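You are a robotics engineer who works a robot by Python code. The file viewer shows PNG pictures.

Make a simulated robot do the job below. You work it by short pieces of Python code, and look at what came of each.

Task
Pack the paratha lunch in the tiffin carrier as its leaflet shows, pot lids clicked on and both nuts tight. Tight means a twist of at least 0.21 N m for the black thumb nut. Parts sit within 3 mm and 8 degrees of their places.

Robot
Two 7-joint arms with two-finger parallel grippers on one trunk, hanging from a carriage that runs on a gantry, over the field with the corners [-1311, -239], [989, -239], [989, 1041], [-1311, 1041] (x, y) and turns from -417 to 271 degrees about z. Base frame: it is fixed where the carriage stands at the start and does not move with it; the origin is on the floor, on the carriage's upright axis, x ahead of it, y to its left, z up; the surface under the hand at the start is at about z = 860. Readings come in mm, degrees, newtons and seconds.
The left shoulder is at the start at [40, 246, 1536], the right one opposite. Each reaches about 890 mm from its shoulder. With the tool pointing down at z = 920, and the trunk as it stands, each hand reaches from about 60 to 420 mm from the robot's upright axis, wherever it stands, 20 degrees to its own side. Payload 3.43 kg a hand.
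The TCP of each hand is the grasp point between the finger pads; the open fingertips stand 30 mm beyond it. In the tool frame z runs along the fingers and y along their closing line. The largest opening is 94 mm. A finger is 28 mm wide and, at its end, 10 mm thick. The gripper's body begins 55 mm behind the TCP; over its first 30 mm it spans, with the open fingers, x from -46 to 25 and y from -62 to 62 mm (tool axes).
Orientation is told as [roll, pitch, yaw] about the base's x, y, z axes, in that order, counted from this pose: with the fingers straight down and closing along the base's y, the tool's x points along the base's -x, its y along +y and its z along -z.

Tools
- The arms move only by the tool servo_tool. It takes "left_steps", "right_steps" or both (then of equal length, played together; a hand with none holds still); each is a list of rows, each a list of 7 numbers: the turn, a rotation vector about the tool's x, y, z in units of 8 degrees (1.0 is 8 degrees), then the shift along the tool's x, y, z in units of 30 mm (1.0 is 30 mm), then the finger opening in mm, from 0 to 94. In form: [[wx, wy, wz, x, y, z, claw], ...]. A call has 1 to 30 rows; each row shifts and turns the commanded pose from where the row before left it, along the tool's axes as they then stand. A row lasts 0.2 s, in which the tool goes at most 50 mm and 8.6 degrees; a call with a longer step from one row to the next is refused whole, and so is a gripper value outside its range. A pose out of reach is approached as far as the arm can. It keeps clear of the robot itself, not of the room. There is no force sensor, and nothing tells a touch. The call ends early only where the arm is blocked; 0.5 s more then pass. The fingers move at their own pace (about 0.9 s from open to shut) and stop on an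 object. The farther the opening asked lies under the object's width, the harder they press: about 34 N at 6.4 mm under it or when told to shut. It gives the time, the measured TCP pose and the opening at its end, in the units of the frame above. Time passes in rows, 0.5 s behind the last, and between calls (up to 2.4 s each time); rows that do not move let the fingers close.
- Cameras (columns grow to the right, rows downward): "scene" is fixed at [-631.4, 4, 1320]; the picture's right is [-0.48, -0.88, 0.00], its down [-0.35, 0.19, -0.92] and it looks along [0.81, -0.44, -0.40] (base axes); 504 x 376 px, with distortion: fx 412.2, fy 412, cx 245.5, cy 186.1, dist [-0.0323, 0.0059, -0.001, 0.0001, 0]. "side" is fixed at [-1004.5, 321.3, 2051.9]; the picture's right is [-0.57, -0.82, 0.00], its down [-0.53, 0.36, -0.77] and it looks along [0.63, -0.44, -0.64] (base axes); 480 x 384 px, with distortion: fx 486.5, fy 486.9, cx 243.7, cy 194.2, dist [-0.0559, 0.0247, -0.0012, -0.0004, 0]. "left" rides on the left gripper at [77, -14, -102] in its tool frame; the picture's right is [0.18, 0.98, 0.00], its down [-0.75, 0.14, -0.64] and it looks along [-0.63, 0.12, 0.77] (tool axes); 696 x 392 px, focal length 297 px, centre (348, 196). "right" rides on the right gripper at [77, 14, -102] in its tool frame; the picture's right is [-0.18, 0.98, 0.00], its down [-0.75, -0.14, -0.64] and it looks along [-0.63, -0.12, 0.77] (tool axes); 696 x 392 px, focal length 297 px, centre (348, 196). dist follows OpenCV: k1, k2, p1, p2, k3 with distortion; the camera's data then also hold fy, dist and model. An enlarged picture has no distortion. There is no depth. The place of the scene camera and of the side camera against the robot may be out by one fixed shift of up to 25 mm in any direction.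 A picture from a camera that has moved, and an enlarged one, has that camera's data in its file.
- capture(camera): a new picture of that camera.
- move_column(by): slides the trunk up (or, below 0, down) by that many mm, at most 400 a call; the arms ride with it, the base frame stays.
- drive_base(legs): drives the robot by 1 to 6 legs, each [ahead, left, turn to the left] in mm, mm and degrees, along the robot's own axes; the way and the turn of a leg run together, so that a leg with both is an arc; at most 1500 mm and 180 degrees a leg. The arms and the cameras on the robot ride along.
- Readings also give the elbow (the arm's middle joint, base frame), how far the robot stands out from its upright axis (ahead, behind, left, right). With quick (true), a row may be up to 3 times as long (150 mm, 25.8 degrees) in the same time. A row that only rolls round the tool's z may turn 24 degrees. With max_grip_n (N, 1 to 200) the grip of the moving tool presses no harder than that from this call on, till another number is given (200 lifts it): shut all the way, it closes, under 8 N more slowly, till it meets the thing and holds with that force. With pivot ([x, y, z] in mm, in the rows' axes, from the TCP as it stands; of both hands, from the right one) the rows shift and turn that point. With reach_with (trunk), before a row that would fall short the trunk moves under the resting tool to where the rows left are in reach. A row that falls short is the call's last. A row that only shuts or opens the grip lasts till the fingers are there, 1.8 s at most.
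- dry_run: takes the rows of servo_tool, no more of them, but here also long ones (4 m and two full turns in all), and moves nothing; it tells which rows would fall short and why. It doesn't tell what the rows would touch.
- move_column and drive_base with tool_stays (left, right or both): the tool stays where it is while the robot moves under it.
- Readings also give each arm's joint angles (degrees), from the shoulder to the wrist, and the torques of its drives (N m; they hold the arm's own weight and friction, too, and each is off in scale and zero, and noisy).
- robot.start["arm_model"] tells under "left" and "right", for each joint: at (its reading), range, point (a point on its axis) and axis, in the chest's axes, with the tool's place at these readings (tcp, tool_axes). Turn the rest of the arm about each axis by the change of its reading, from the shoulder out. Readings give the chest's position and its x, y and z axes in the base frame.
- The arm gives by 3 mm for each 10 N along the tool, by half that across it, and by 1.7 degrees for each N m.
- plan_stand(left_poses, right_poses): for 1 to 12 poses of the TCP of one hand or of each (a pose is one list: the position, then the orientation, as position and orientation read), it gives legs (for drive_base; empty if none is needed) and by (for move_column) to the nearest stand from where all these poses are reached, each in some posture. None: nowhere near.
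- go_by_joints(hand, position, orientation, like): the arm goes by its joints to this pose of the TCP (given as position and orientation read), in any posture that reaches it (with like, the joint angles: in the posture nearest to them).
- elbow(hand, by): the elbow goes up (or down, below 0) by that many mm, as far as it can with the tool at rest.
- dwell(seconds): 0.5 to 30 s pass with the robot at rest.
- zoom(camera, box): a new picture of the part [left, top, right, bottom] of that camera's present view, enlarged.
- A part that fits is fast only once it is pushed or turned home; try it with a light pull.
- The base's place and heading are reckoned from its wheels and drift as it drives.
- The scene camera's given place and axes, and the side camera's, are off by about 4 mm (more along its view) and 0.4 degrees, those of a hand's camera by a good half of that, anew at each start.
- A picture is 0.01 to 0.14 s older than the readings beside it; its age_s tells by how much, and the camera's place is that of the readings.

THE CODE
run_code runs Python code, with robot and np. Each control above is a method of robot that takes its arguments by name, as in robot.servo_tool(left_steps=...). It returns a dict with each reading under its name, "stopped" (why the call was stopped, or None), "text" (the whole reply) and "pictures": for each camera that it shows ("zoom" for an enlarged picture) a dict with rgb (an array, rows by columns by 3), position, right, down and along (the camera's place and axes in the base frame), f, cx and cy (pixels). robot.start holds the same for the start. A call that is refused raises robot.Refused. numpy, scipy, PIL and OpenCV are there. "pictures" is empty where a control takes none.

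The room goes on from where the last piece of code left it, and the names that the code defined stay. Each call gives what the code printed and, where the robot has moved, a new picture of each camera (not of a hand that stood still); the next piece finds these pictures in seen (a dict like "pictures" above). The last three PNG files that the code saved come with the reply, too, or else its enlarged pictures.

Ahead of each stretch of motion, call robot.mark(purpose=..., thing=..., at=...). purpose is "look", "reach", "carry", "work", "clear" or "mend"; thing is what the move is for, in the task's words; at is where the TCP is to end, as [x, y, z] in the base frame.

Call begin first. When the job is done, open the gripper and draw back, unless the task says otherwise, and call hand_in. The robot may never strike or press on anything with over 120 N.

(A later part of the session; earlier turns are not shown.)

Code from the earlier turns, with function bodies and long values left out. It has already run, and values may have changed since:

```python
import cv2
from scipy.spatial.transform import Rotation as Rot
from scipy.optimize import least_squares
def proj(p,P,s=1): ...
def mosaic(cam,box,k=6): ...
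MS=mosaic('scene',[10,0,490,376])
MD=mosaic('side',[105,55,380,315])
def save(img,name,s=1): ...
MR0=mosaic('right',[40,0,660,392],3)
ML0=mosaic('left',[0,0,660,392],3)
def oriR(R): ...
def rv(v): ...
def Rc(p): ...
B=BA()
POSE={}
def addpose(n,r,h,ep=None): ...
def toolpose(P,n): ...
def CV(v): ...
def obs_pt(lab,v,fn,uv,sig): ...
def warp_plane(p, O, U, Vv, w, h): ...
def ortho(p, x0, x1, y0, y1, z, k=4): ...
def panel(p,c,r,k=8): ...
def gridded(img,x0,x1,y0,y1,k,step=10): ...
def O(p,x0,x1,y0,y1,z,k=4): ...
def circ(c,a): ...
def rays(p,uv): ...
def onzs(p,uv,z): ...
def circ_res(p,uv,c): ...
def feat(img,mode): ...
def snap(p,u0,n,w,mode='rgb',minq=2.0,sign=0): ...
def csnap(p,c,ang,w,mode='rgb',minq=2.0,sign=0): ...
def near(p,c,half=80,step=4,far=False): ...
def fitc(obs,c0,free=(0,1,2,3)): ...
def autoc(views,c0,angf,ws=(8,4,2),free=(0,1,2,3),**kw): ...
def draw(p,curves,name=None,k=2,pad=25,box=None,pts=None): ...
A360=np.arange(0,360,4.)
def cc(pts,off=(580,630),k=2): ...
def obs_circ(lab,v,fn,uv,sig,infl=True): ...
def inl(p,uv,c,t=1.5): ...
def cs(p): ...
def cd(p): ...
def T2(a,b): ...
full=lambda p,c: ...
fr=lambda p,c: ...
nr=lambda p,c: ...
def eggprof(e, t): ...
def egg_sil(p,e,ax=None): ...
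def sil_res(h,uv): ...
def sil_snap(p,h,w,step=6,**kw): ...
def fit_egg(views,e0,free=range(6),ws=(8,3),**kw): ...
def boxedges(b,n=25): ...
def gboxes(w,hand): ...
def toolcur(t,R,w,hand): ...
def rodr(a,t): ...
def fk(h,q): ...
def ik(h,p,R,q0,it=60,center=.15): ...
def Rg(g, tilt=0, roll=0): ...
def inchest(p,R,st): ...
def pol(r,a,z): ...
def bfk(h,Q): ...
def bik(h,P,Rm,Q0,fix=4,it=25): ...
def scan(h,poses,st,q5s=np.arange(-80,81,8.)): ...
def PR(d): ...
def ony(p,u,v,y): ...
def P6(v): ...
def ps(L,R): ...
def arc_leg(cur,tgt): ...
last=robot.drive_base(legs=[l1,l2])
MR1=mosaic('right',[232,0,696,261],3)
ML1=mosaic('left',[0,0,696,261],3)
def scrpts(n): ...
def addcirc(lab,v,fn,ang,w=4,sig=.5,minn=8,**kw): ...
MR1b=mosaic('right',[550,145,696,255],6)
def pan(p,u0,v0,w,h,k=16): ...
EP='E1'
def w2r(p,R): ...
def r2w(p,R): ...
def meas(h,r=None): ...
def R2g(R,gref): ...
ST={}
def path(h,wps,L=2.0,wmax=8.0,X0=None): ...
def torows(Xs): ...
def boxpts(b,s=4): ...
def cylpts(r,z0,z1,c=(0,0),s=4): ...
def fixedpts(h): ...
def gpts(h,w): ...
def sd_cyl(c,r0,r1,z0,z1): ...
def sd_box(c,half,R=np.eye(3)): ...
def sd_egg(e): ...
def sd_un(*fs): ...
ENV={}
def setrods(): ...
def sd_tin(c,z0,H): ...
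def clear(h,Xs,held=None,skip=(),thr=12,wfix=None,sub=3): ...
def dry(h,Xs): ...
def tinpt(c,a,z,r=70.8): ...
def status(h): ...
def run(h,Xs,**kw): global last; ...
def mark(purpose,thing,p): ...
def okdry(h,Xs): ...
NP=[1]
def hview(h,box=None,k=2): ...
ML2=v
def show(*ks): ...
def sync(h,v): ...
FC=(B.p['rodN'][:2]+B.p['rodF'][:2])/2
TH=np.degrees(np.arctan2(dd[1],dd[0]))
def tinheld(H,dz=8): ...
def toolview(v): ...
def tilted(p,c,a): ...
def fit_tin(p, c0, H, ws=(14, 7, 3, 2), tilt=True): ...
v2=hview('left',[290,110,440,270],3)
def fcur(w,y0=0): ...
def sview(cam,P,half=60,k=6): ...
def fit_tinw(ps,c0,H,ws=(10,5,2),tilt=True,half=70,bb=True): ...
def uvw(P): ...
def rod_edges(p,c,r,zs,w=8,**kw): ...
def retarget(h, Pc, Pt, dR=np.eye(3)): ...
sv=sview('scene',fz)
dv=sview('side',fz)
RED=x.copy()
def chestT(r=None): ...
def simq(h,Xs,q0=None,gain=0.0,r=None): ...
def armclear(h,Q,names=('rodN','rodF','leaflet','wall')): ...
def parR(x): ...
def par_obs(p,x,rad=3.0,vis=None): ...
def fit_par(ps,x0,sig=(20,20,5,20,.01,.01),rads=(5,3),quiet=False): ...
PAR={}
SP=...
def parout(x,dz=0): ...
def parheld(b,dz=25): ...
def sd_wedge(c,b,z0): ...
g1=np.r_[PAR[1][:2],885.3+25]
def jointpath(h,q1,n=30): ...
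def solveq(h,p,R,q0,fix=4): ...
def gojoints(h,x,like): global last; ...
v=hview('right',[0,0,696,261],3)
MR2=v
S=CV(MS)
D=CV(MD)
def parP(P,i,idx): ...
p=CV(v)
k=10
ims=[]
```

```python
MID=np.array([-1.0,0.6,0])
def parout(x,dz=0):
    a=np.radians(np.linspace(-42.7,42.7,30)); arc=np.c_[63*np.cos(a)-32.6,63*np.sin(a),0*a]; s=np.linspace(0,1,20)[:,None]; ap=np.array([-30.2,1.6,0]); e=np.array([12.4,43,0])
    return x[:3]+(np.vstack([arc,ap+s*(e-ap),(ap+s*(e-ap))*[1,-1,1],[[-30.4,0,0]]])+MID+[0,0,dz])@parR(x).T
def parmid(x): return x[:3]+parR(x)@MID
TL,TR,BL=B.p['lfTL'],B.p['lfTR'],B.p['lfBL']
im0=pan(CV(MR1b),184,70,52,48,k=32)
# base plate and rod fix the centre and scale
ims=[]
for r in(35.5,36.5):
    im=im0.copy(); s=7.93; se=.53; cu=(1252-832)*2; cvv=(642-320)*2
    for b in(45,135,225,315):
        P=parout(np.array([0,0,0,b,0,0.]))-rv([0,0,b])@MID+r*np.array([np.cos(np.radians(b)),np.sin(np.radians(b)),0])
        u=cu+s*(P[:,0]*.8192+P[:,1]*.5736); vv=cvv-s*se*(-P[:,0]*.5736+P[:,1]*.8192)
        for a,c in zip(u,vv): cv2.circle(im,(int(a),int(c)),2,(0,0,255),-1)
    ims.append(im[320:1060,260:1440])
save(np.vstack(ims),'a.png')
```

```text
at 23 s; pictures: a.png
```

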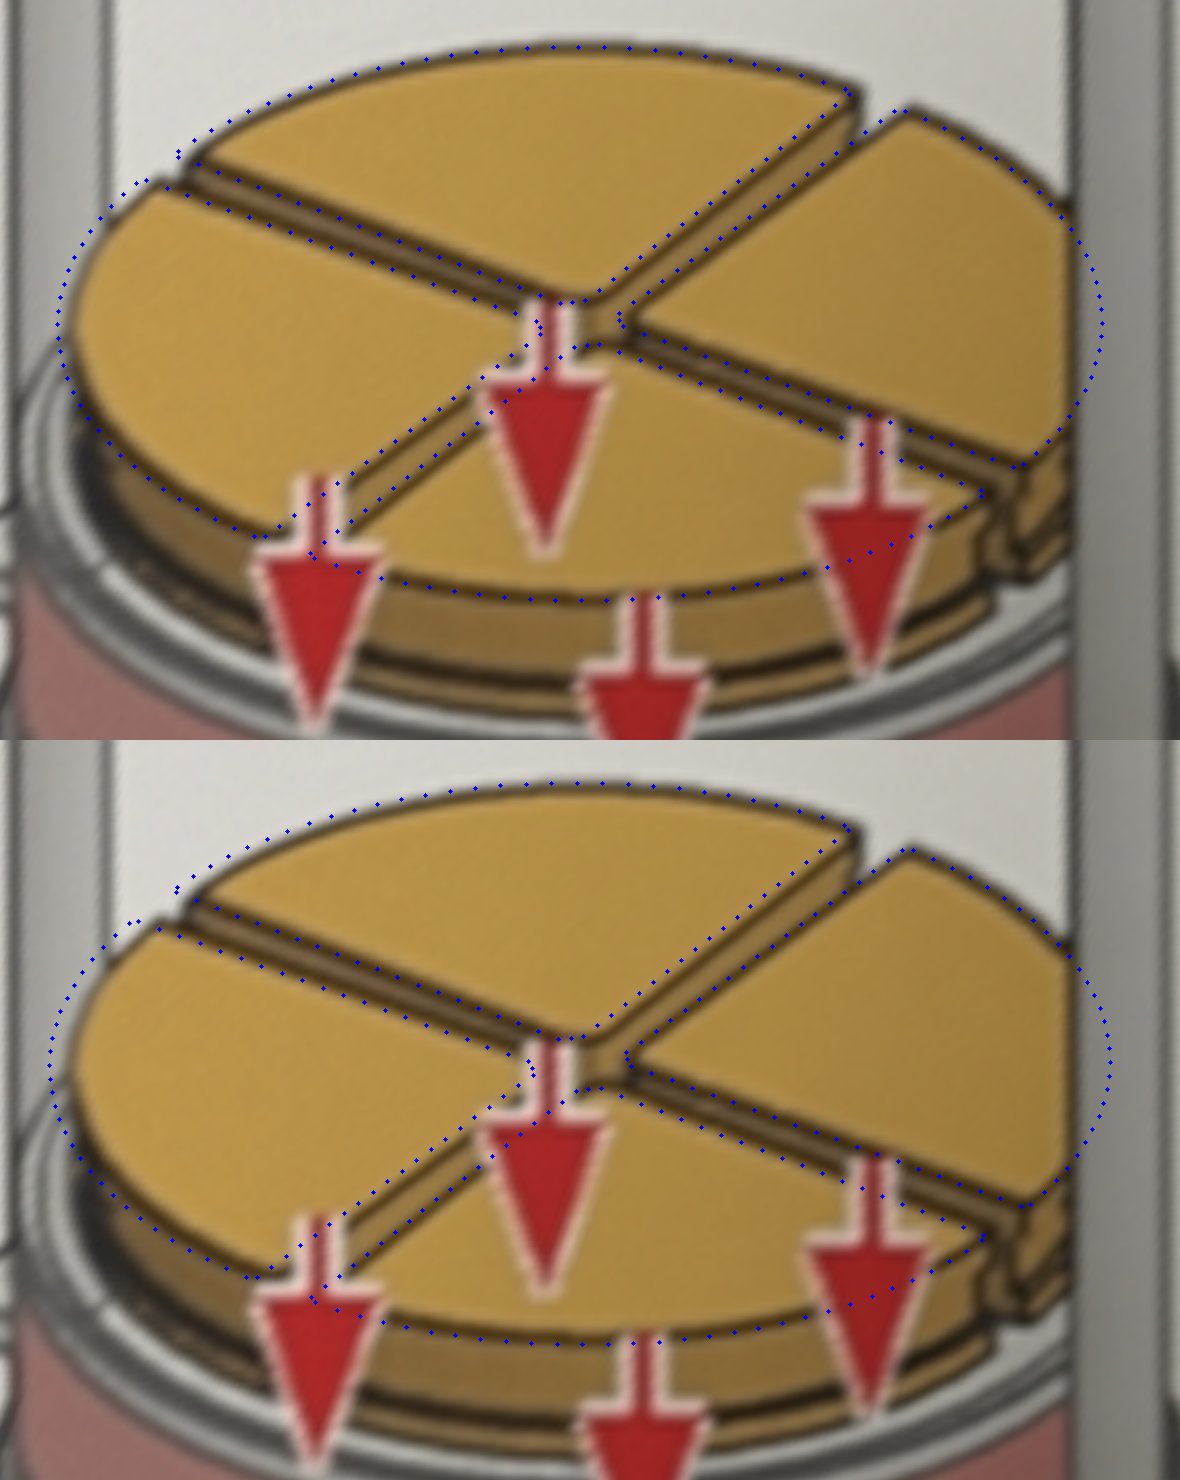

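```python
vl=hview('left',[230,100,480,270],2.4); tv=toolview(vl); H_,W_=tv['rgb'].shape[:2]
def fcur(w,y0=0):
    out=[]
    for s in(1,-1): out.append(boxedges(((-14,14),tuple(sorted((y0+s*(w/2+1),y0+s*(w/2+10)))),(0,30)),20)*[1,-1,-1])
    return out
draw(tv,fcur(last['left_width']),'a.png',k=2,box=[0,0,W_,H_]); print(last['left_width'])
```

```text
29.7
at 23 s; pictures: a.png
```

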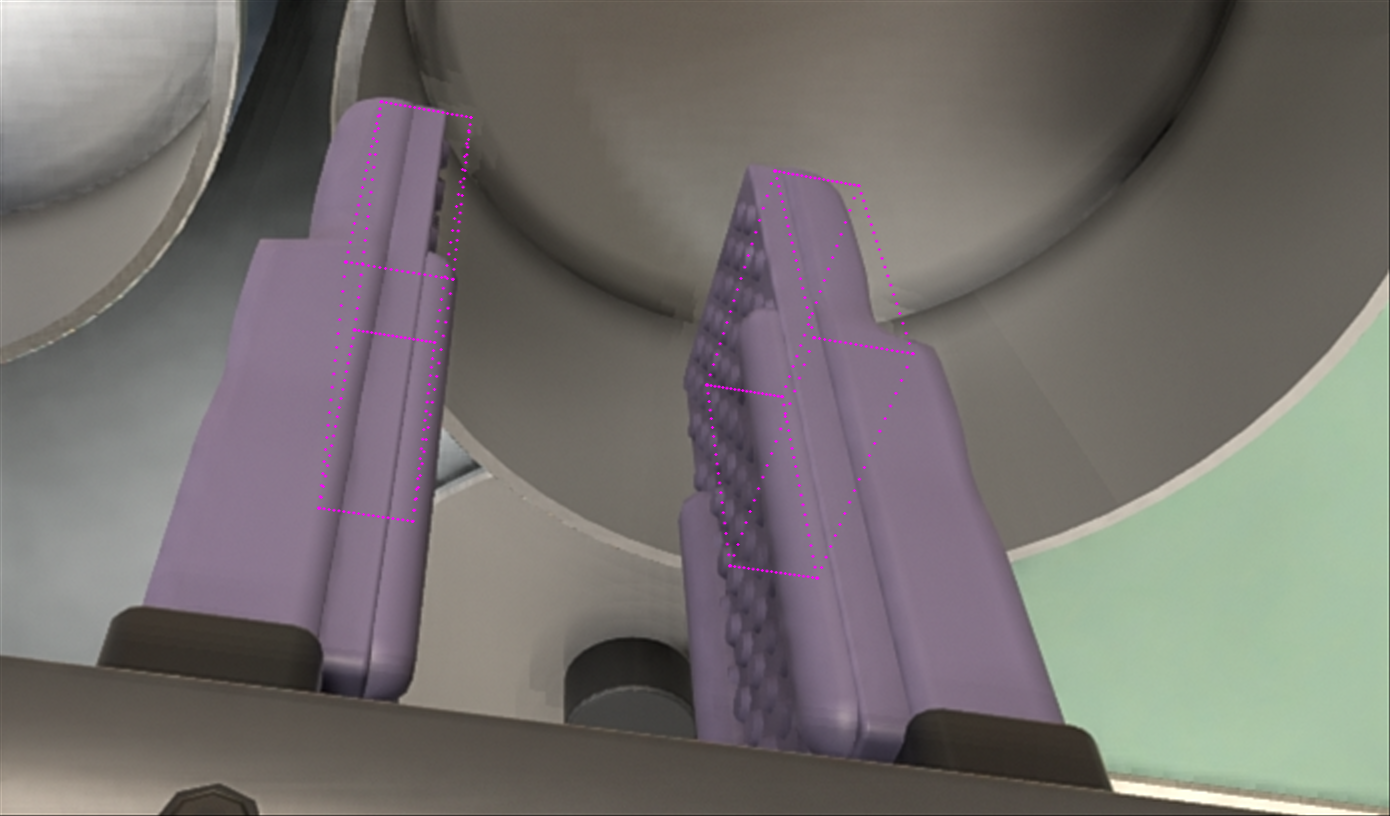

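```python
_path0=path
def path(h,wps,L=2.0,wmax=8.0,X0=None):
    # as before, but the opening changes in one step where its segment begins
    x0=np.array(ST[h] if X0 is None else X0,float)
    X=_path0(h,[{k:v for k,v in w.items() if k!='w'} for w in wps],L,wmax,x0); X[:,6]=x0[6]
    for j,w in enumerate(wps):
        if 'w' in w:
            k=1 if j==0 else len(_path0(h,[{k:v for k,v in u.items() if k!='w'} for u in wps[:j]],L,wmax,x0))-int(L//2)-1
            X[max(1,k):,6]=w['w']
    return X
sync('right',v); print(ST['right'])
for i in PAR: ENV['par%d'%i]=sd_wedge(parmid(PAR[i]),180,867.3)
g1=parmid(PAR[1])+[0,0,24.5]
X=path('right',[dict(p=g1+[0,0,17],g=90,t=0,r=0,w=70,v=12)],L=2); run('right',X)
v=hview('right',[200,20,500,270],2); tv=toolview(v); H_,W_=tv['rgb'].shape[:2]
x,ob=fit_par([CV(v)],PAR[1],sig=(20,20,5,5,.01,.01)); print(x[:3]-PAR[1][:3])
draw(tv,fcur(last['right_width']),'a.png',k=2,box=[0,0,W_,H_])
```

```text
sync [  39.54 -304.86  958.87   90.24   -0.21    0.04   94.  ]
[  39.54 -304.86  958.87   90.24   -0.21    0.04   94.  ]
right t 24.4 at [  43.96 -304.8   927.4 ] err [1.53 0.66 0.19] rot err [ 0.2 -0.1 -0.2] w 70.0 q [-30.  12.  -4. 108. -34. -74.  53.] elbow [ -97.   -5. 1233.] chest 1535.5 stopped None
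par [  41.28 -306.3   886.97  179.8    -0.     -0.  ] n [9] res 0.15
[-0.15 -1.45  1.26]
at 24 s; pictures: scene, right, side, a.png
```

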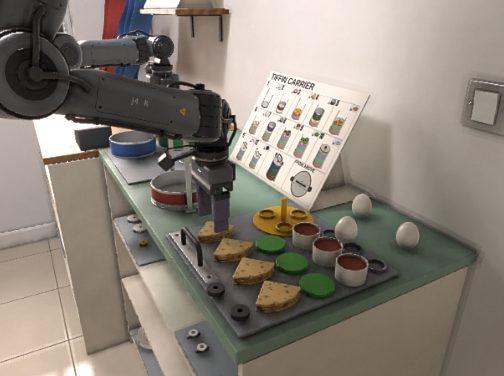

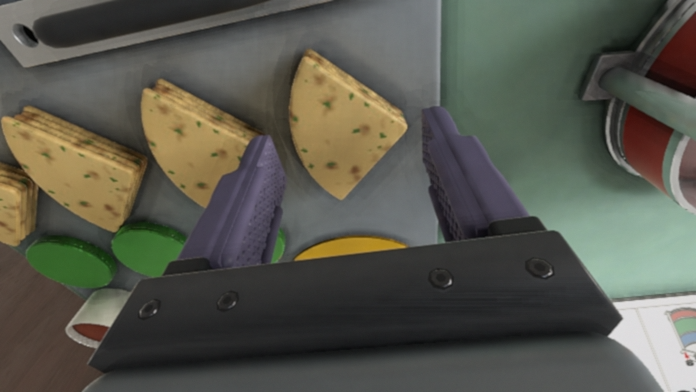

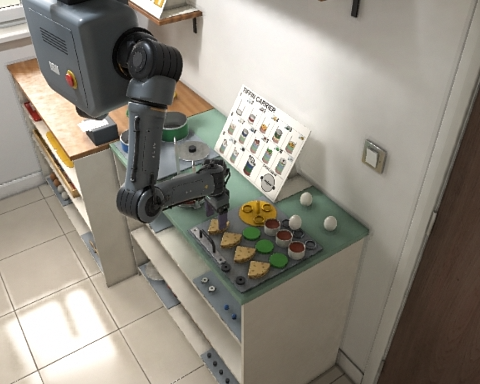

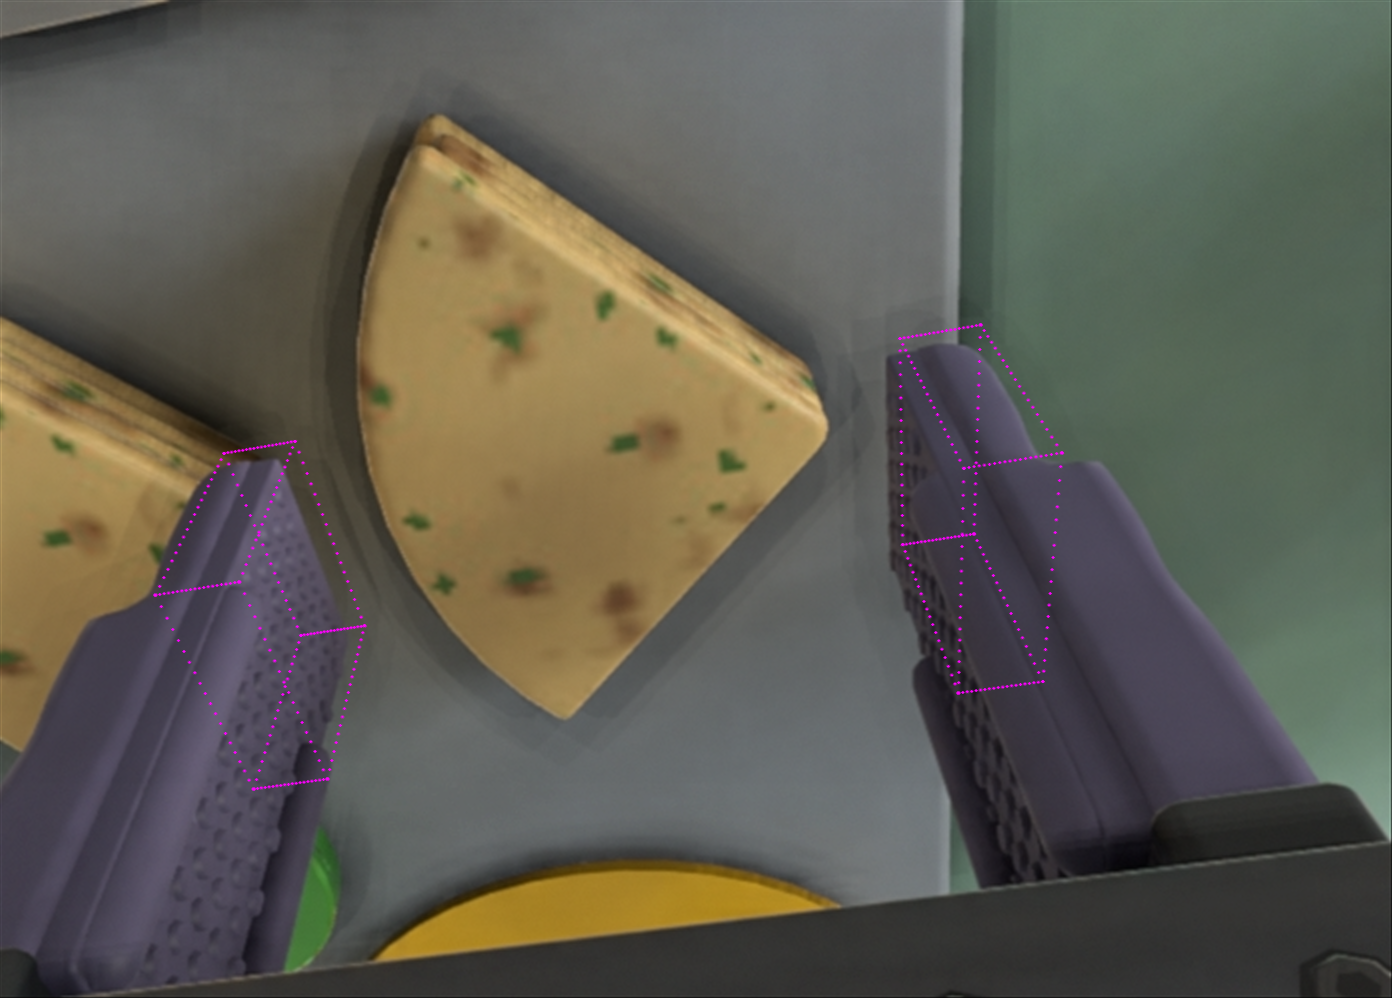

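```python
def rel(vv):
    t,R,ep=POSE[vv['pose']]; Rcm=R.T@Rc(vv); return R.T@(np.array(vv['position'])-t),np.degrees(Rot.from_matrix(Rcm).as_rotvec())
for vv in(MR0,MR1,MR1b,MR2,v,ML0,ML1,ML2,v2,vl): print(vv['pose'],*rel(vv),vv['position'])
print(seen['right']['position'],last['pictures'].keys(),last['pictures'].get('right',{}).get('position'),last['right_position'])
for i in range(3):
    r=robot.capture(camera='right'); print(r['pictures']['right']['position'],r['pictures']['right']['along'],list(r.keys()))
r=robot.dry_run(right_steps=[[0,0,0,0,0,0,70]]); print(r['text'],r['pictures'].keys())
```

```text
R0 [  76.57   15.13 -100.4 ] [-28.89 -34.96  96.25] [ 246.  -435.2 1309.3]
R1 [  76.33   14.15 -101.88] [-28.86 -34.76  95.91] [-151.  -364.2 1310.4]
R1 [  76.33   14.15 -101.88] [-28.86 -34.76  95.91] [-151.  -364.2 1310.4]
R6 [  77.97   14.61 -101.17] [-29.03 -34.91  95.93] [  54.3 -224.3 1060.5]
R8 [  75.68   12.95 -102.81] [-28.87 -34.78  96.06] [  56.6 -227.  1030.5]
L0 [  77.5  -12.3 -103.2] [-33.25 -27.51  76.01] [ 378.8  -92.4 1245.6]
L1 [  76.89  -14.24 -102.8 ] [-33.25 -27.56  75.98] [ 208.2 -435.  1246.3]
L2 [  76.5   -15.22 -104.13] [-33.31 -27.4   76.01] [ 562.5 -208.4 1080.1]
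L4 [  77.84  -14.97 -101.86] [-33.3  -27.77  75.98] [ 565.1 -206.6 1021.2]
L7 [  77.34  -14.98 -102.3 ] [-33.25 -27.52  75.92] [ 738.3 -398.  1106.6]
[  56.6 -227.  1030.5] dict_keys([]) None [43.7, -302.3, 927.4]
[  56.6 -227.  1030.5] [-0.12 -0.63 -0.77] ['stopped', 'text', 'taken', 'pictures']
[  56.6 -227.  1030.5] [-0.12 -0.63 -0.77] ['stopped', 'text', 'taken', 'pictures']
[  56.6 -227.  1030.5] [-0.12 -0.63 -0.77] ['stopped', 'text', 'taken', 'pictures']
every row is in reach dict_keys([])
at 24 s; pictures: scene, side
```

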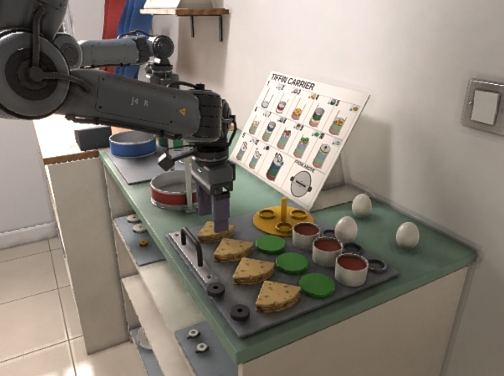

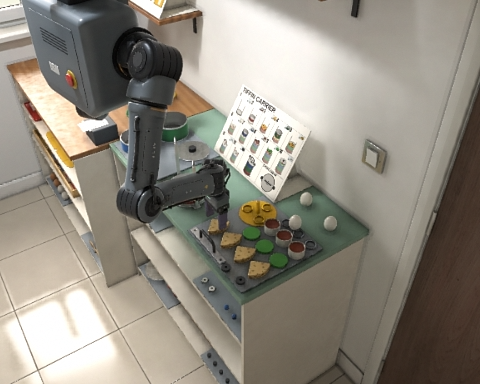

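```python
NOM={}
for h,vs,sy in(('right',(MR0,MR1,MR2,v),1),('left',(ML0,ML1,ML2,v2,vl),-1)):
    NOM[h]=(np.array([77,14*sy,-102.]),Rot.from_matrix([POSE[u['pose']][1].T@Rc(u) for u in vs]).mean().as_matrix())
def fuse(u):
    t,R,ep=POSE[u['pose']]; n,Rn=NOM[u['cam']]; R2=Rc(u)@Rn.T; Rm=Rot.from_matrix([R,R2]).mean().as_matrix()
    t2=np.array(u['position'])-Rm@n; POSE[u['pose']]=((t+t2)/2,Rm,ep); B.pri['e_'+u['pose']]=(np.zeros(6),np.array([.07,.07,.07,.5,.5,.5]))
for u in(MR0,MR1,MR2,v,ML0,ML1,ML2,v2,vl): fuse(u)
def cv(P,v):
    key=id(v)
    if key in B.cache and B.cache[key][0] is v: return B.cache[key][1]
    c=P[v['cam']]
    if v['cam'] in('scene','side'):
        if '_R' not in v: v['_R']=Rc(v)
        R=v['_R']; pos=np.array(v['position'],float)+R@c[3:]+P['shift']
    else:
        t,Rt=toolpose(P,v['pose']); n,Rn=NOM[v['cam']]; R=Rt@Rn; pos=t+Rt@n+R@c[3:]
    R=R@rv(c[:3])
    o={k:v[k] for k in('f','cx','cy','rgb','cam','fy','dist') if k in v}; o.update(position=pos,right=R[:,0],down=R[:,1],along=R[:,2])
    B.cache[key]=(v,o); return o
def hview(h,box=None,k=2):
    n='%s%d'%(h[0].upper(),NP[0]+1); NP[0]+=1
    u=mosaic(h,box or [0,0,696,392],k); addpose(n,last,h,EP); u['pose']=n; fuse(u); return u
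used=['R0','R1','L0','L1','L2',MR2['pose'],v['pose']]
o=ob[0][1]; obs_pt('par1R8',v,lambda P,idx=list(o):parP(P,1,idx),list(o.values()),1.2)
x,ob=fit_par([CV(v)],PAR[2]); o=ob[0][1]
if len(o)>2: obs_pt('par2R8',v,lambda P,idx=list(o):parP(P,2,idx),list(o.values()),1.2)
x,ob=fit_par([CV(v)],PAR[3]); o=ob[0][1]
if len(o)>2: obs_pt('par3R8',v,lambda P,idx=list(o):parP(P,3,idx),list(o.values()),1.2)
def solve():
    free=[n for n in B.p if not(n.startswith('e_') and n[2:] not in used)]; print('cost',B.solve(free)); B.report(1.3)
solve(); show('E1','left','right',*['e_'+u for u in used],'zpar','par1','par4','rodN','rodF','ztray','red2','tip','green','blue')
SP[:,:2]=B.p['SP'].reshape(-1,2)
for i in PAR: PAR[i]=np.array([*B.p['par%d'%i][:2],B.p['zpar'][0],B.p['par%d'%i][2],0,0])
tv=toolview(v); H_,W_=tv['rgb'].shape[:2]; draw(tv,fcur(last['right_width']),'a.png',k=1.5,box=[0,0,W_,H_])
tv=toolview(vl); H_,W_=tv['rgb'].shape[:2]; draw(tv,fcur(last['left_width']),'b.png',k=1.5,box=[0,0,W_,H_])
print(toolpose(B.p,v['pose'])[0],ST['right'])
```

```text
par [ -39.01 -306.85  884.5   180.28   -0.      0.  ] n [4] res 0.38
par [-116.7  -304.9   885.71  179.92    0.      0.  ] n [0] res None
cost 95.07613968790164
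tL 2 1.38 | postR1 2 1.44 | 
E1 [-0.47 -1.08 -0.01] [0.64 0.51 0.06]
left [ 0.1   0.1  -0.18 -1.45 -1.92 -2.5 ] [0.06 0.05 0.06 0.13 0.37 0.52]
right [-0.36  0.42 -0.13 -0.93 -1.59  4.44] [0.05 0.05 0.05 0.11 0.36 0.51]
e_R0 [ 0.05 -0.01  0.   -0.15  0.29  0.71] [0.05 0.05 0.06 0.42 0.39 0.26]
e_R1 [ 0.    0.06 -0.01  0.18  0.07  0.2 ] [0.05 0.05 0.05 0.38 0.37 0.28]
e_L0 [-0.01 -0.01  0.02  0.17 -0.28  0.34] [0.05 0.06 0.06 0.42 0.4  0.27]
e_L1 [ 0.   -0.03 -0.01  0.3  -0.01 -0.69] [0.05 0.05 0.05 0.39 0.33 0.25]
e_L2 [-0.02  0.01  0.02 -0.09 -0.45 -0.64] [0.05 0.06 0.06 0.42 0.4  0.31]
e_R6 [-0.02  0.07  0.04 -0.25  0.18  0.22] [0.06 0.05 0.05 0.3  0.28 0.29]
e_R8 [-0.    0.    0.   -0.15  0.21 -0.13] [0.07 0.07 0.07 0.31 0.3  0.36]
zpar [885.41] [0.62]
par1 [  41.79 -304.29  179.88] [0.65 0.59 0.32]
par4 [-195.5  -304.56  179.89] [0.72 0.82 0.33]
rodN [ 184.16 -306.66 1070.31] [0.92 0.57 0.64]
rodF [ 346.66 -323.66 1070.29] [0.54 0.42 0.62]
ztray [866.66] [1.03]
red2 [ 265.38 -314.82  901.39] [0.6  0.44 0.62]
tip [13.94 48.01 29.81] [0.2  0.17 0.48]
green [ 662.5 -487.4  936.1] [0.65 0.57 0.6 ]
blue [ 654.31 -296.12  916.06] [0.56 0.5  0.61]
[  42.56 -303.76  927.65] [  42.43 -305.46  927.21   90.      0.      0.     70.  ]
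at 24 s; pictures: a.png, b.png
```

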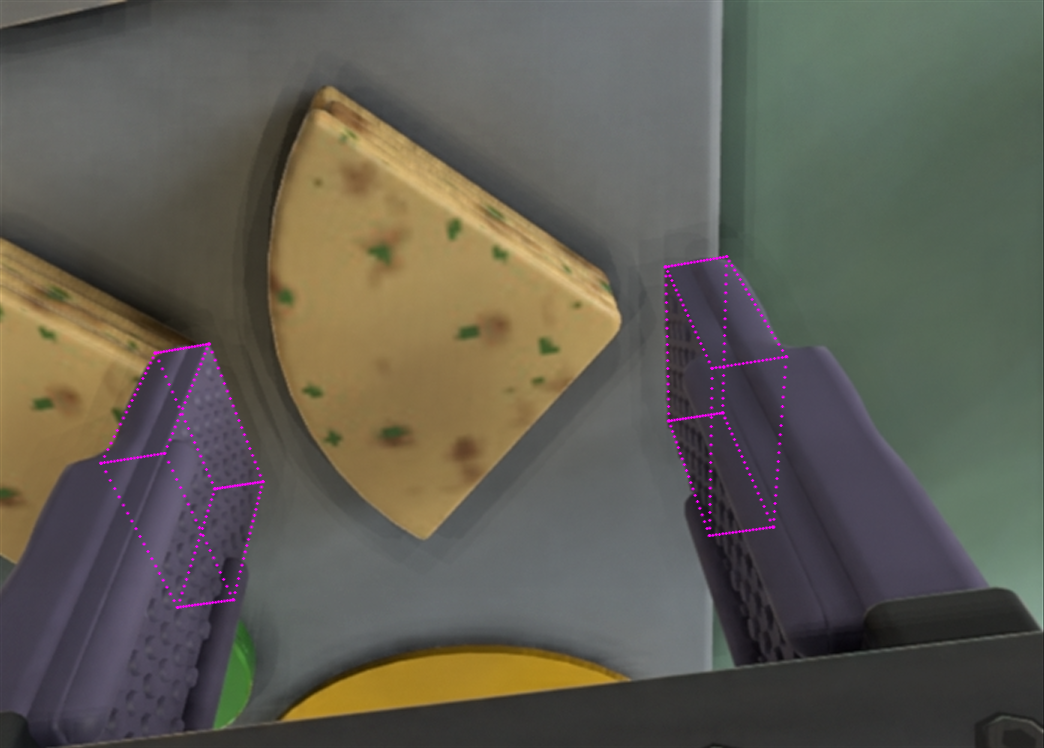

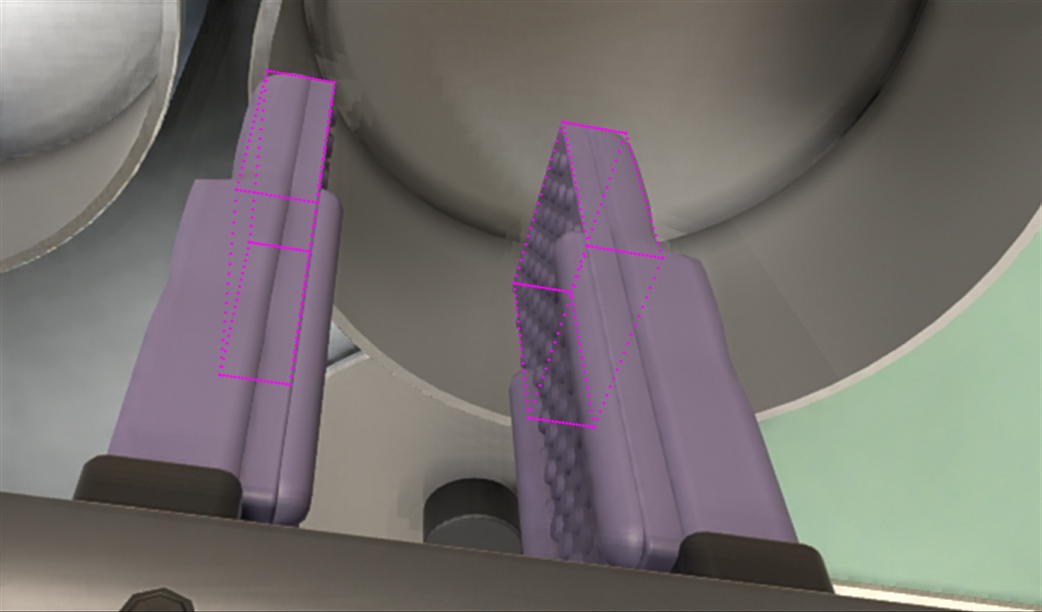

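```python
def refresh():
    global FC,TH,S,D
    FC=(B.p['rodN'][:2]+B.p['rodF'][:2])/2; dd=B.p['rodF']-B.p['rodN']; TH=np.degrees(np.arctan2(dd[1],dd[0])); setrods(); S=CV(MS); D=CV(MD); print(FC,TH)
refresh(); RED=np.array([*B.p['red2'][:2],B.p['red2'][2]+5.2]); ENV['red']=sd_tin(RED,RED[2]-42.2,42.2)
for i in PAR: ENV['par%d'%i]=sd_wedge(parmid(PAR[i]),180,867.3)
sync('right',v)
def closerow(X,w=0): return np.vstack([X,np.r_[X[-1][:6],w]])
g1=parmid(PAR[1])+[0,0,24.5]
X=closerow(path('right',[dict(p=g1,g=90,t=0,r=0,v=10)],L=1.5))
mark('reach','paratha',g1); run('right',X,max_grip_n=10)
v=hview('right',[230,40,470,230],2.8); tv=toolview(v)
xt,_=fit_par([tv],[0,0,-24.5,90,0,0],sig=(20,20,5,5,2,2)); print(parmid(xt))
def parheld(b,dz=24.5):
    o=parout(np.array([0,0,0,90.*b,0,0]))-rv([0,0,90*b])@MID; return np.vstack([o+[0,0,dz+k] for k in(0,6,12,18)])
def fp(u,v_,z): return np.r_[FC+rv([0,0,TH])[:2,:2]@[u,v_],z]
def trial(name,w,gp_=90,held=None,skip=('par1','par2','trays','red','table'),L=2.5,X0=None,q0=None):
    x0=np.array(ST['right'] if X0 is None else X0); q=np.array(last['right_joint angles'] if q0 is None else q0,float); q[6]-=gp_-x0[3]; x0[3]=gp_
    X=path('right',w,L=L,X0=x0); print(name,end=': '); clear('right',X,held,skip=skip,thr=15,sub=2); Q,e=simq('right',X,q); print('     err',round(e.max()),'q7',np.round([Q[:,6].min(),Q[:,6].max()]),'q6',np.round(Q[:,5].min()),end=' '); armclear('right',Q); return X,Q
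Zp=939
trial('135',[dict(d=[0,0,60]),dict(p=fp(-110,125,975),g=55),dict(p=fp(-25,95,970),g=45+TH),dict(p=fp(-20,35,965)),dict(p=pol(35.3,135,Zp))],held=parheld(-1))
trial('225',[dict(d=[0,0,60]),dict(p=fp(-110,125,975),g=115),dict(p=fp(-10,85,970),g=135+TH),dict(p=fp(-15,-10,965)),dict(p=pol(35.3,225,Zp))],held=parheld(-1))
trial('315',[dict(d=[0,0,60],g=105),dict(p=fp(-130,-150,975),g=200),dict(p=fp(20,-110,970),g=225+TH),dict(p=fp(20,-35,965)),dict(p=pol(35.3,315,Zp))],held=parheld(-1))
trial('45',[dict(d=[0,0,60],g=255),dict(p=fp(-140,130,975),g=160),dict(p=fp(20,110,970),g=135+TH),dict(p=fp(20,35,965)),dict(p=pol(35.3,45,Zp))],gp_=270,held=parheld(1))
_=trial('45b',[dict(d=[0,0,60],g=75),dict(p=fp(-120,-130,975),g=-10),dict(p=fp(10,-85,970),g=-45+TH),dict(p=fp(15,10,965)),dict(p=pol(35.3,45,Zp))],held=parheld(-1))
```

```text
[ 265.41 -315.16] -5.97320873832865
sync [  42.56 -303.76  927.65   89.89    0.23   -0.11   70.  ]
right t 26.7 at [  42.23 -304.24  910.7 ] err [-0.56  0.65  0.79] rot err [-0.2   0.2  -0.11] w 60.3 q [-29.  15.  -8. 105. -30. -71.  53.] elbow [-110.  -11. 1235.] chest 1535.5 stopped None
par [  0.31   1.25 -25.28  90.02  -0.16  -0.29] n [10] res 0.16
[ -0.29   0.25 -25.28]
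135: rows 13 clear: plug-rodN 7.4@939, held-rodN 11.4@939
     err 1 q7 [ 53. 110.] q6 -87.0 forearm {'rodN': 26, 'rodF': 69} q end [-11.  11. -47.  99.   6. -83. 103.] elbow [ -53.  -93. 1201.]
225: rows 13 clear: body-rodN 10.6@962, held-rodN 11.4@939, held-handle 14.3@964
     err 1 q7 [42. 64.] q6 -88.0 forearm {'rodN': 2, 'rodF': 69} q end [ -5.   9. -35.  94. -36. -83.  42.] elbow [ -36. -130. 1197.]
315: rows 22 clear: plug-rodF 7.4@939, held-rodF 11.4@939
     err 0 q7 [-25.  53.] q6 -90.0 forearm {'rodN': 32, 'rodF': 30} q end [  7.   6. -44.  83. -58. -79. -18.] elbow [  -2. -196. 1202.]
45: rows 23 clear: plug-rodF 7.4@939, held-rodF 11.4@939
     err 0 q7 [-127.  -17.] q6 -88.0 forearm {'rodN': 68, 'rodF': 30} q end [ -7.  -0. -54.  89.  49. -82. -24.] elbow [  20. -100. 1197.]
45b: rows 23 clear: body-rodF 10.9@962, held-rodF 11.4@939, cam-rodN 13.5@972
     err 0 q7 [ 53. 151.] q6 -90.0 forearm {'rodN': 23, 'rodF': 30} q end [ -8.  -2. -53.  88.  54. -81. 150.] elbow [  29.  -97. 1198.]
at 27 s; pictures: scene, right, side, 264_zoom.png, 265_zoom.png
```

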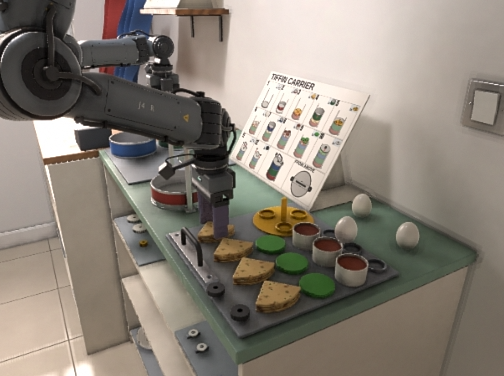

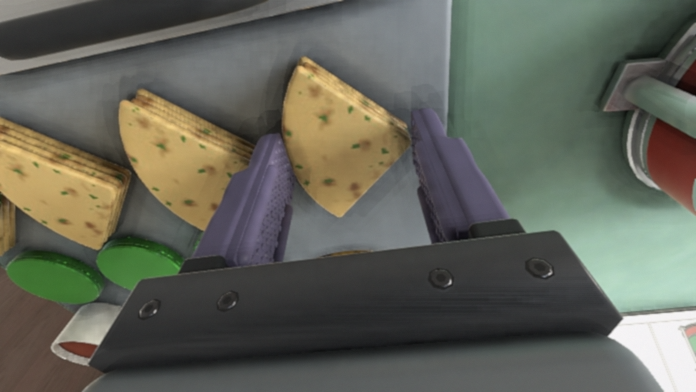

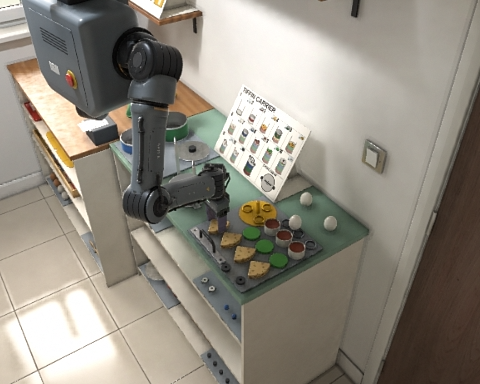

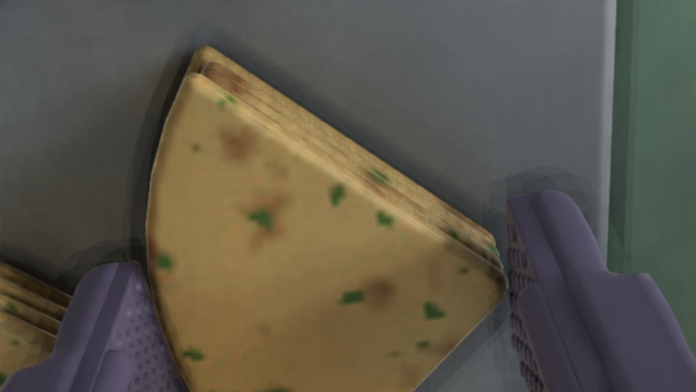

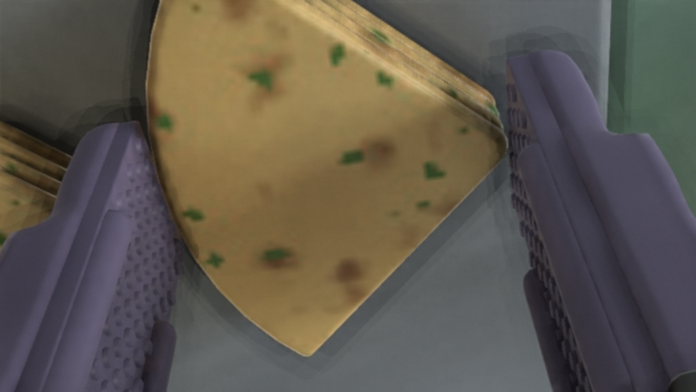

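```python
ST['right'][2]+=0.6
del ENV['par1']
T=pol(35.3,135,942)
X,Q=trial('135',[dict(d=[0,0,55],v=30),dict(p=fp(-110,125,975),g=55),dict(p=fp(-25,95,970),g=45+TH),dict(p=fp(-21,35,963),v=30),dict(p=T,v=15)],held=parheld(-1),skip=('par2','trays','table'))
if okdry('right',X):
    mark('carry','paratha',pol(35.3,135,937.5)); run('right',X)
v=hview('right',[120,0,696,261],2); save(v['rgb'],'a.png')
sv=sview('scene',np.vstack([circ([*FC,900,95],A360),circ([*FC,1150,95],A360)]),k=3); save(sv['rgb'],'b.png',2)
```

```text
135: rows 15 clear: held-red 2.0@948, plug-rodN 7.4@942, held-rodN 11.4@942
     err 1 q7 [ 53. 110.] q6 -87.0 forearm {'rodN': 28, 'rodF': 70} q end [-11.  11. -47. 100.   7. -84. 102.] elbow [ -54.  -93. 1201.]
right t 30.0 at [ 242.83 -288.58  941.7 ] err [-0.35 -0.84 -0.3 ] rot err [0.   0.   0.06] w 60.3 q [-11.  11. -47. 100.  10. -84. 100.] elbow [ -52.  -88. 1200.] chest 1535.5 stopped None
at 30 s; pictures: scene, right, side, a.png, b.png
```

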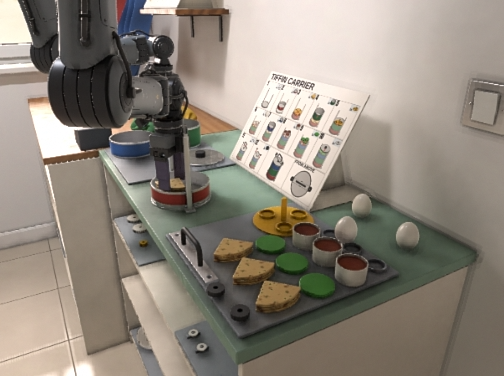

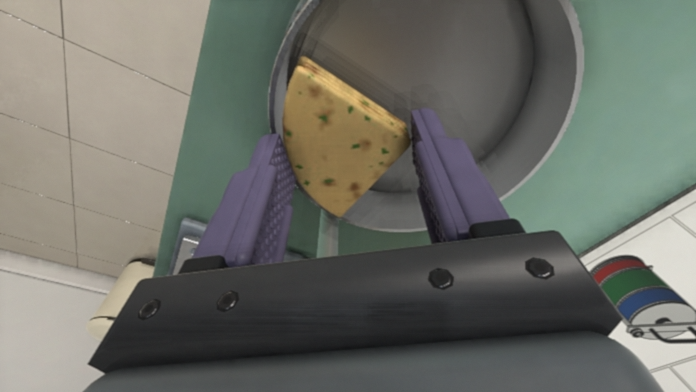

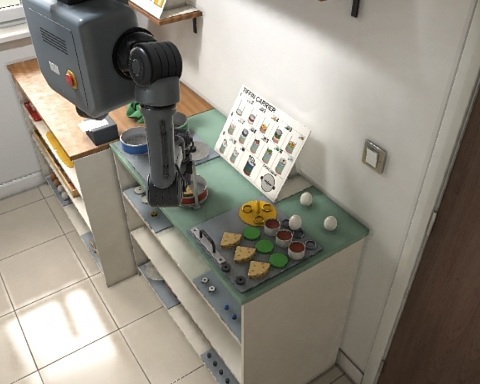

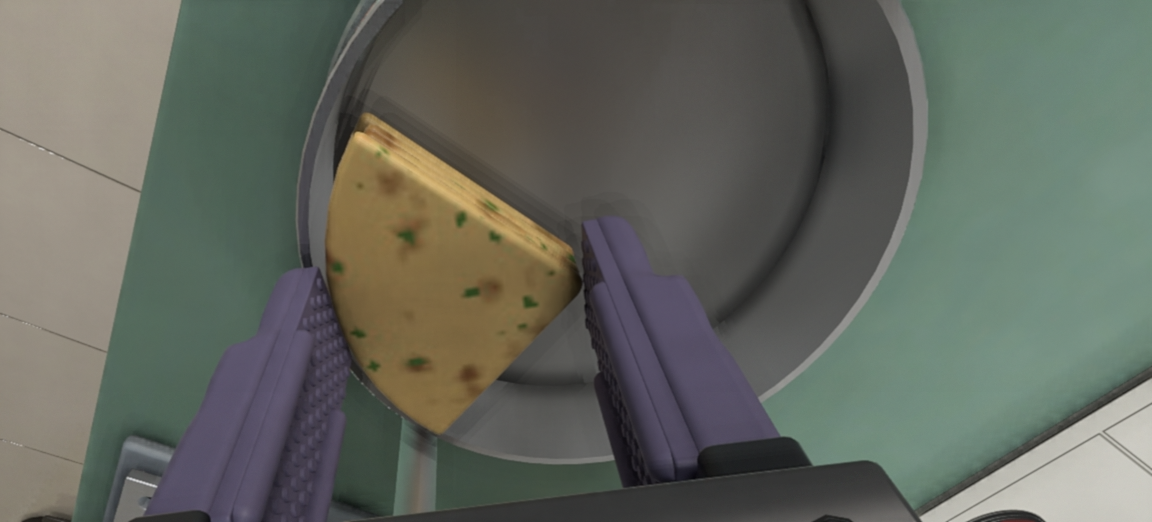

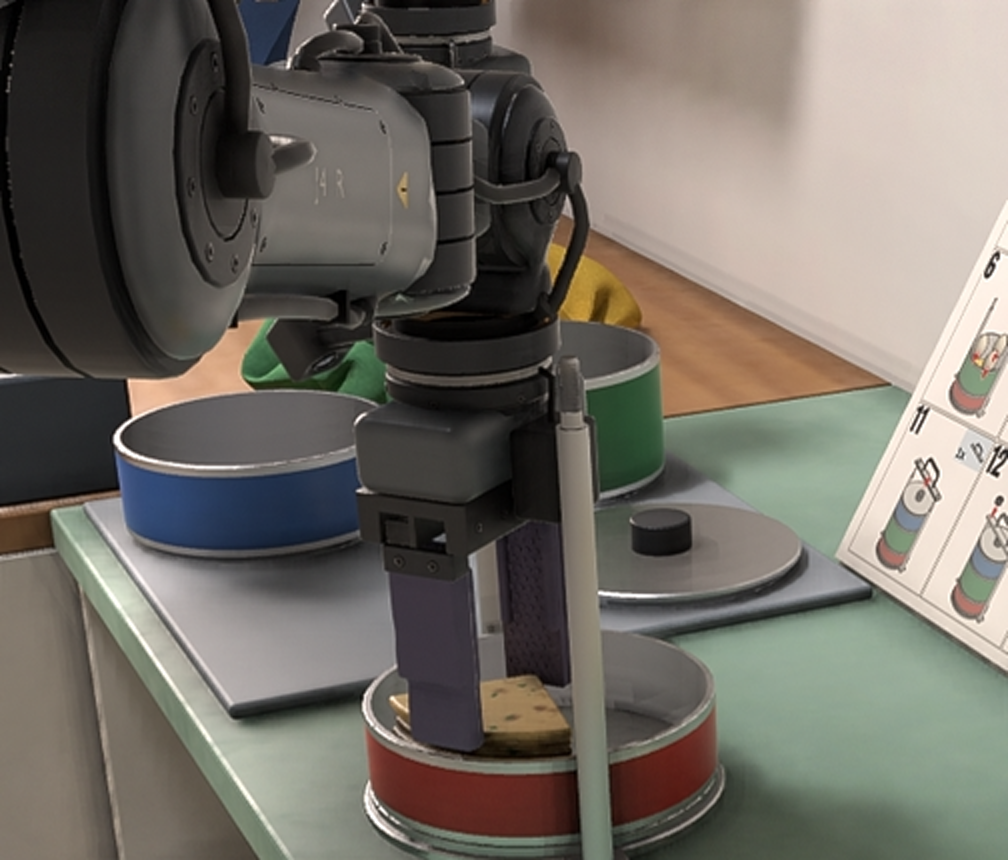

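```python
def localize(v,feats,ws=(10,4,2),sig=(.12,.12,.12,1.2,1.2,1.2)):
    # feats: list of (circle, angles or function, snap options); moves only this view's pose
    n='e_'+v['pose']; old=B.pri[n]; B.pri[n]=(np.zeros(6),np.array(sig))
    for w in ws:
        p=CV(v); terms=[]; cnt=[]
        for c,af,kw in feats:
            uv=csnap(p,c,af(p,c) if callable(af) else af,w,**kw); cnt.append(len(uv))
            if len(uv)>3: terms.append(('',lambda P,c=c,uv=uv:circ_res(cv(P,v),uv,c)/(.5*max(1,np.sqrt(len(uv)/15)))))
        def f(x):
            B.p[n]=x; B.cache={}; r=np.concatenate([g(B.p) for _,g in terms]); return np.r_[np.sign(r)*np.sqrt(np.log1p(r*r)),x/sig]
        B.p[n]=least_squares(f,B.p[n]+1e-3,diff_step=None,x_scale=np.array(sig)).x
    B.cache={}; r=np.concatenate([g(B.p) for _,g in terms]); B.pri[n]=old
    print('loc',B.p[n],'n',cnt,'res',np.round(np.median(np.abs(r)),2),'tcp',toolpose(B.p,v['pose'])[0])
def rimfeats(c):
    return [(np.r_[c[:3],73.0],lambda p,c:near(p,c,140,2,far=True),dict(mode='chroma',minq=4)),(np.r_[c[:3],70.05],lambda p,c:np.arange(0,360,2.),dict(sign=1,minq=4))]
localize(v,rimfeats(RED)); p=CV(v); t,R=toolpose(B.p,v['pose'])
x,_=fit_par([p],[*(t-[0,0,25]),135+TH,0,0],sig=(20,20,5,5,2,2)); m=parmid(x); print('mid',uvw(m),m[2],'yaw',x[3]-TH,'tip over rim',t[2]-30-RED[2])
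draw(p,[circ([*RED,73],A360),circ([*RED,70.05],A360),parout(x)],'a.png',k=2)
Q0=np.array(last['right_joint angles']); c_,Rch=chestT(); t_,R_,pts,axs=fk('right',Q0); pts=pts@Rch.T+c_; axs=axs@Rch.T
def ring(c,a,r):
    u=np.cross(a,[.3,.2,1]); u/=np.linalg.norm(u); w=np.cross(a,u); an=np.radians(A360); return c+r*(np.cos(an)[:,None]*u+np.sin(an)[:,None]*w)
draw(CV(sv),[ring(pts[4]+h*axs[4],axs[4],40) for h in(-42,42)]+[ring(pts[5]+h*axs[5],axs[5],33) for h in(-35,35)],'b.png',k=2.5,box=[0,0,350,260])
```

```text
loc [-0.05  0.05  0.   -0.34  0.96  0.62] n [89, 77] res 0.22 tcp [ 243.2  -287.98  941.34]
par [ 242.58 -286.84  915.98  129.     -0.03   -0.19] n [10] res 0.12
mid [-25.37  24.66] 915.9795795544915 yaw 134.97313224840607 tip over rim 4.751938152580465
at 30 s; pictures: a.png, b.png
```

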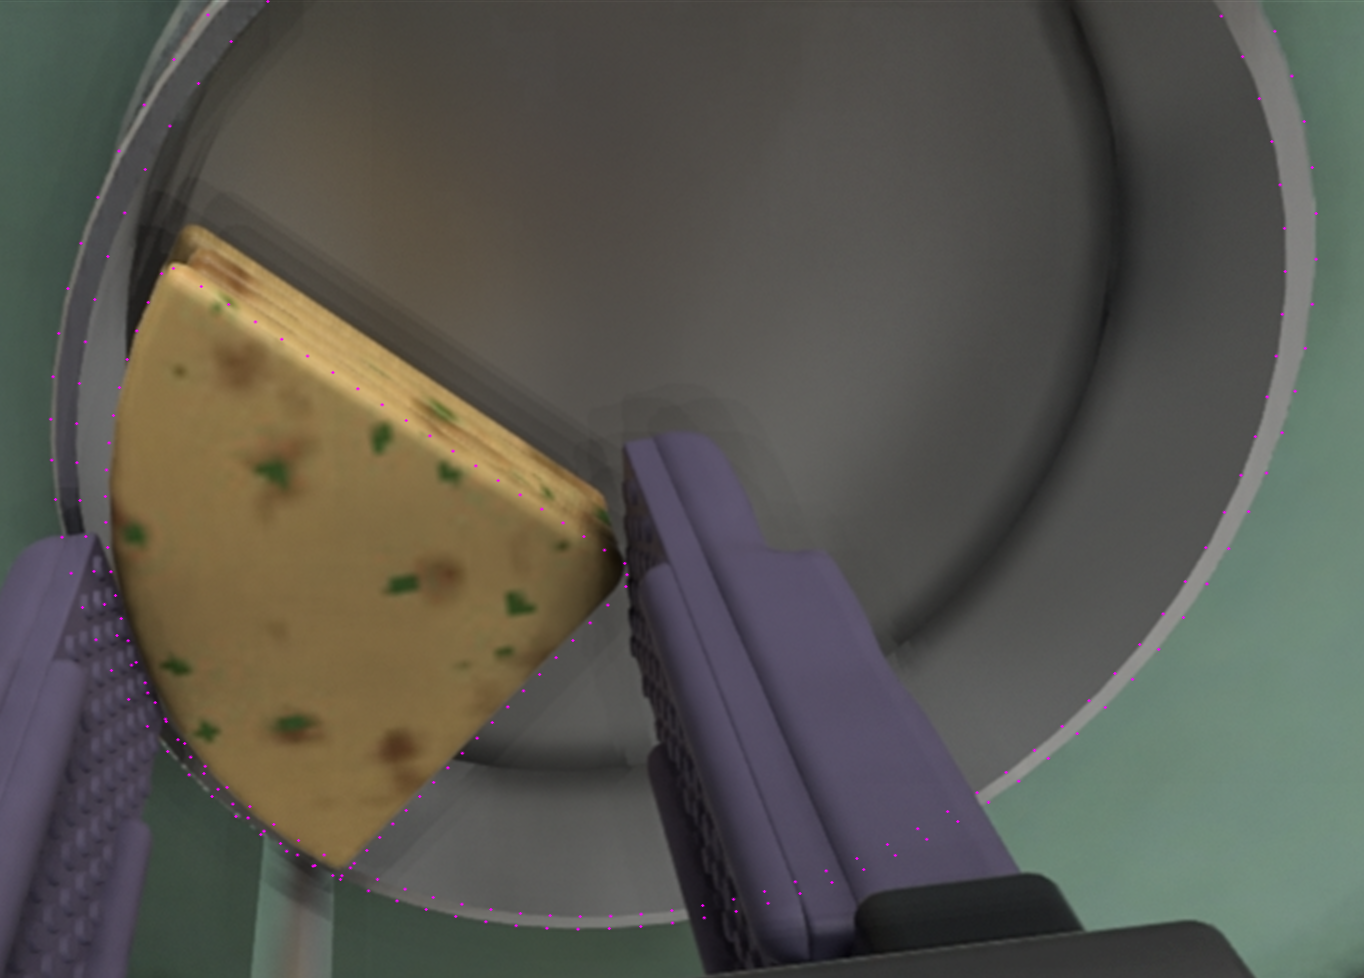

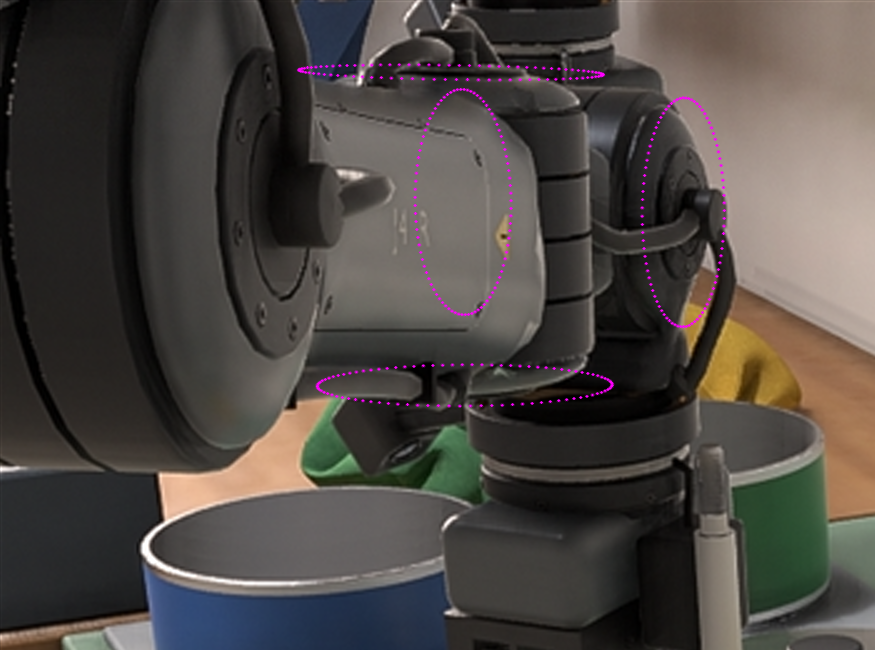

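```python
def armclear(h,Q,names=('rodN','rodF','leaflet','wall')):
    c,Rch=chestT(); best={}
    for q in Q:
        t,R,pts,axs=fk(h,q); pts=pts@Rch.T+c; axs=axs@Rch.T; s=np.linspace(0,1,14)[:,None]
        P=np.vstack([pts[3]+s*(pts[4]-pts[3]),pts[4]+s*(pts[5]-pts[4])])
        for n in names: best[n]=min(best.get(n,999),ENV[n](P).min()-54)
    print('forearm',{k:round(v) for k,v in best.items() if v<80},'q end',np.round(Q[-1]),'elbow',np.round(pts[3]))
def drop_par(b,x,t):
    m=parmid(x); tgt=pol(35.3,b,0); d=np.r_[tgt[:2]-m[:2],RED[2]+30.8-t[2]]; dg=(b+TH-x[3]+180)%360-180
    print('corr',d,dg)
    X=closerow(path('right',[dict(d=d,g=ST['right'][3]+dg,v=5)],L=1),68); run('right',X)
    v=hview('right',[120,0,696,261],2); localize(v,rimfeats(RED)); p=CV(v)
    y,ob=fit_par([p],[*x[:2],887.5,x[3],0,0],sig=(20,20,3,10,1,1),rads=(6,4,3)); m=parmid(y); print('landed',uvw(m),'off',uvw(m)-uvw(tgt),m[2],'yaw',y[3]-TH)
    draw(p,[circ([*RED,73],A360),parout(y)],'a.png',k=1.6); return y
PL={}; PL[135]=drop_par(135,x,t)
```

```text
corr [ 0.44  0.25 -3.95] 0.02686775159392596
right t 30.9 at [ 243.23 -287.98  936.8 ] err [-0.39 -0.49 -1.25] rot err [0.   0.   0.04] w 68.2 q [-11.  11. -47.  99.  10. -83. 100.] elbow [ -52.  -88. 1200.] chest 1535.5 stopped None
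loc [-0.06  0.02  0.   -0.04  1.21  1.21] n [93, 73] res 0.23 tcp [ 243.48 -286.85  937.87]
par [ 242.75 -285.83  887.39  129.08   -0.1    -0.05] n [10] res 0.13
landed [-25.31  25.69] off [-0.34  0.73] 887.3958814999182 yaw 135.052088017919
at 31 s; pictures: scene, right, side, a.png
```

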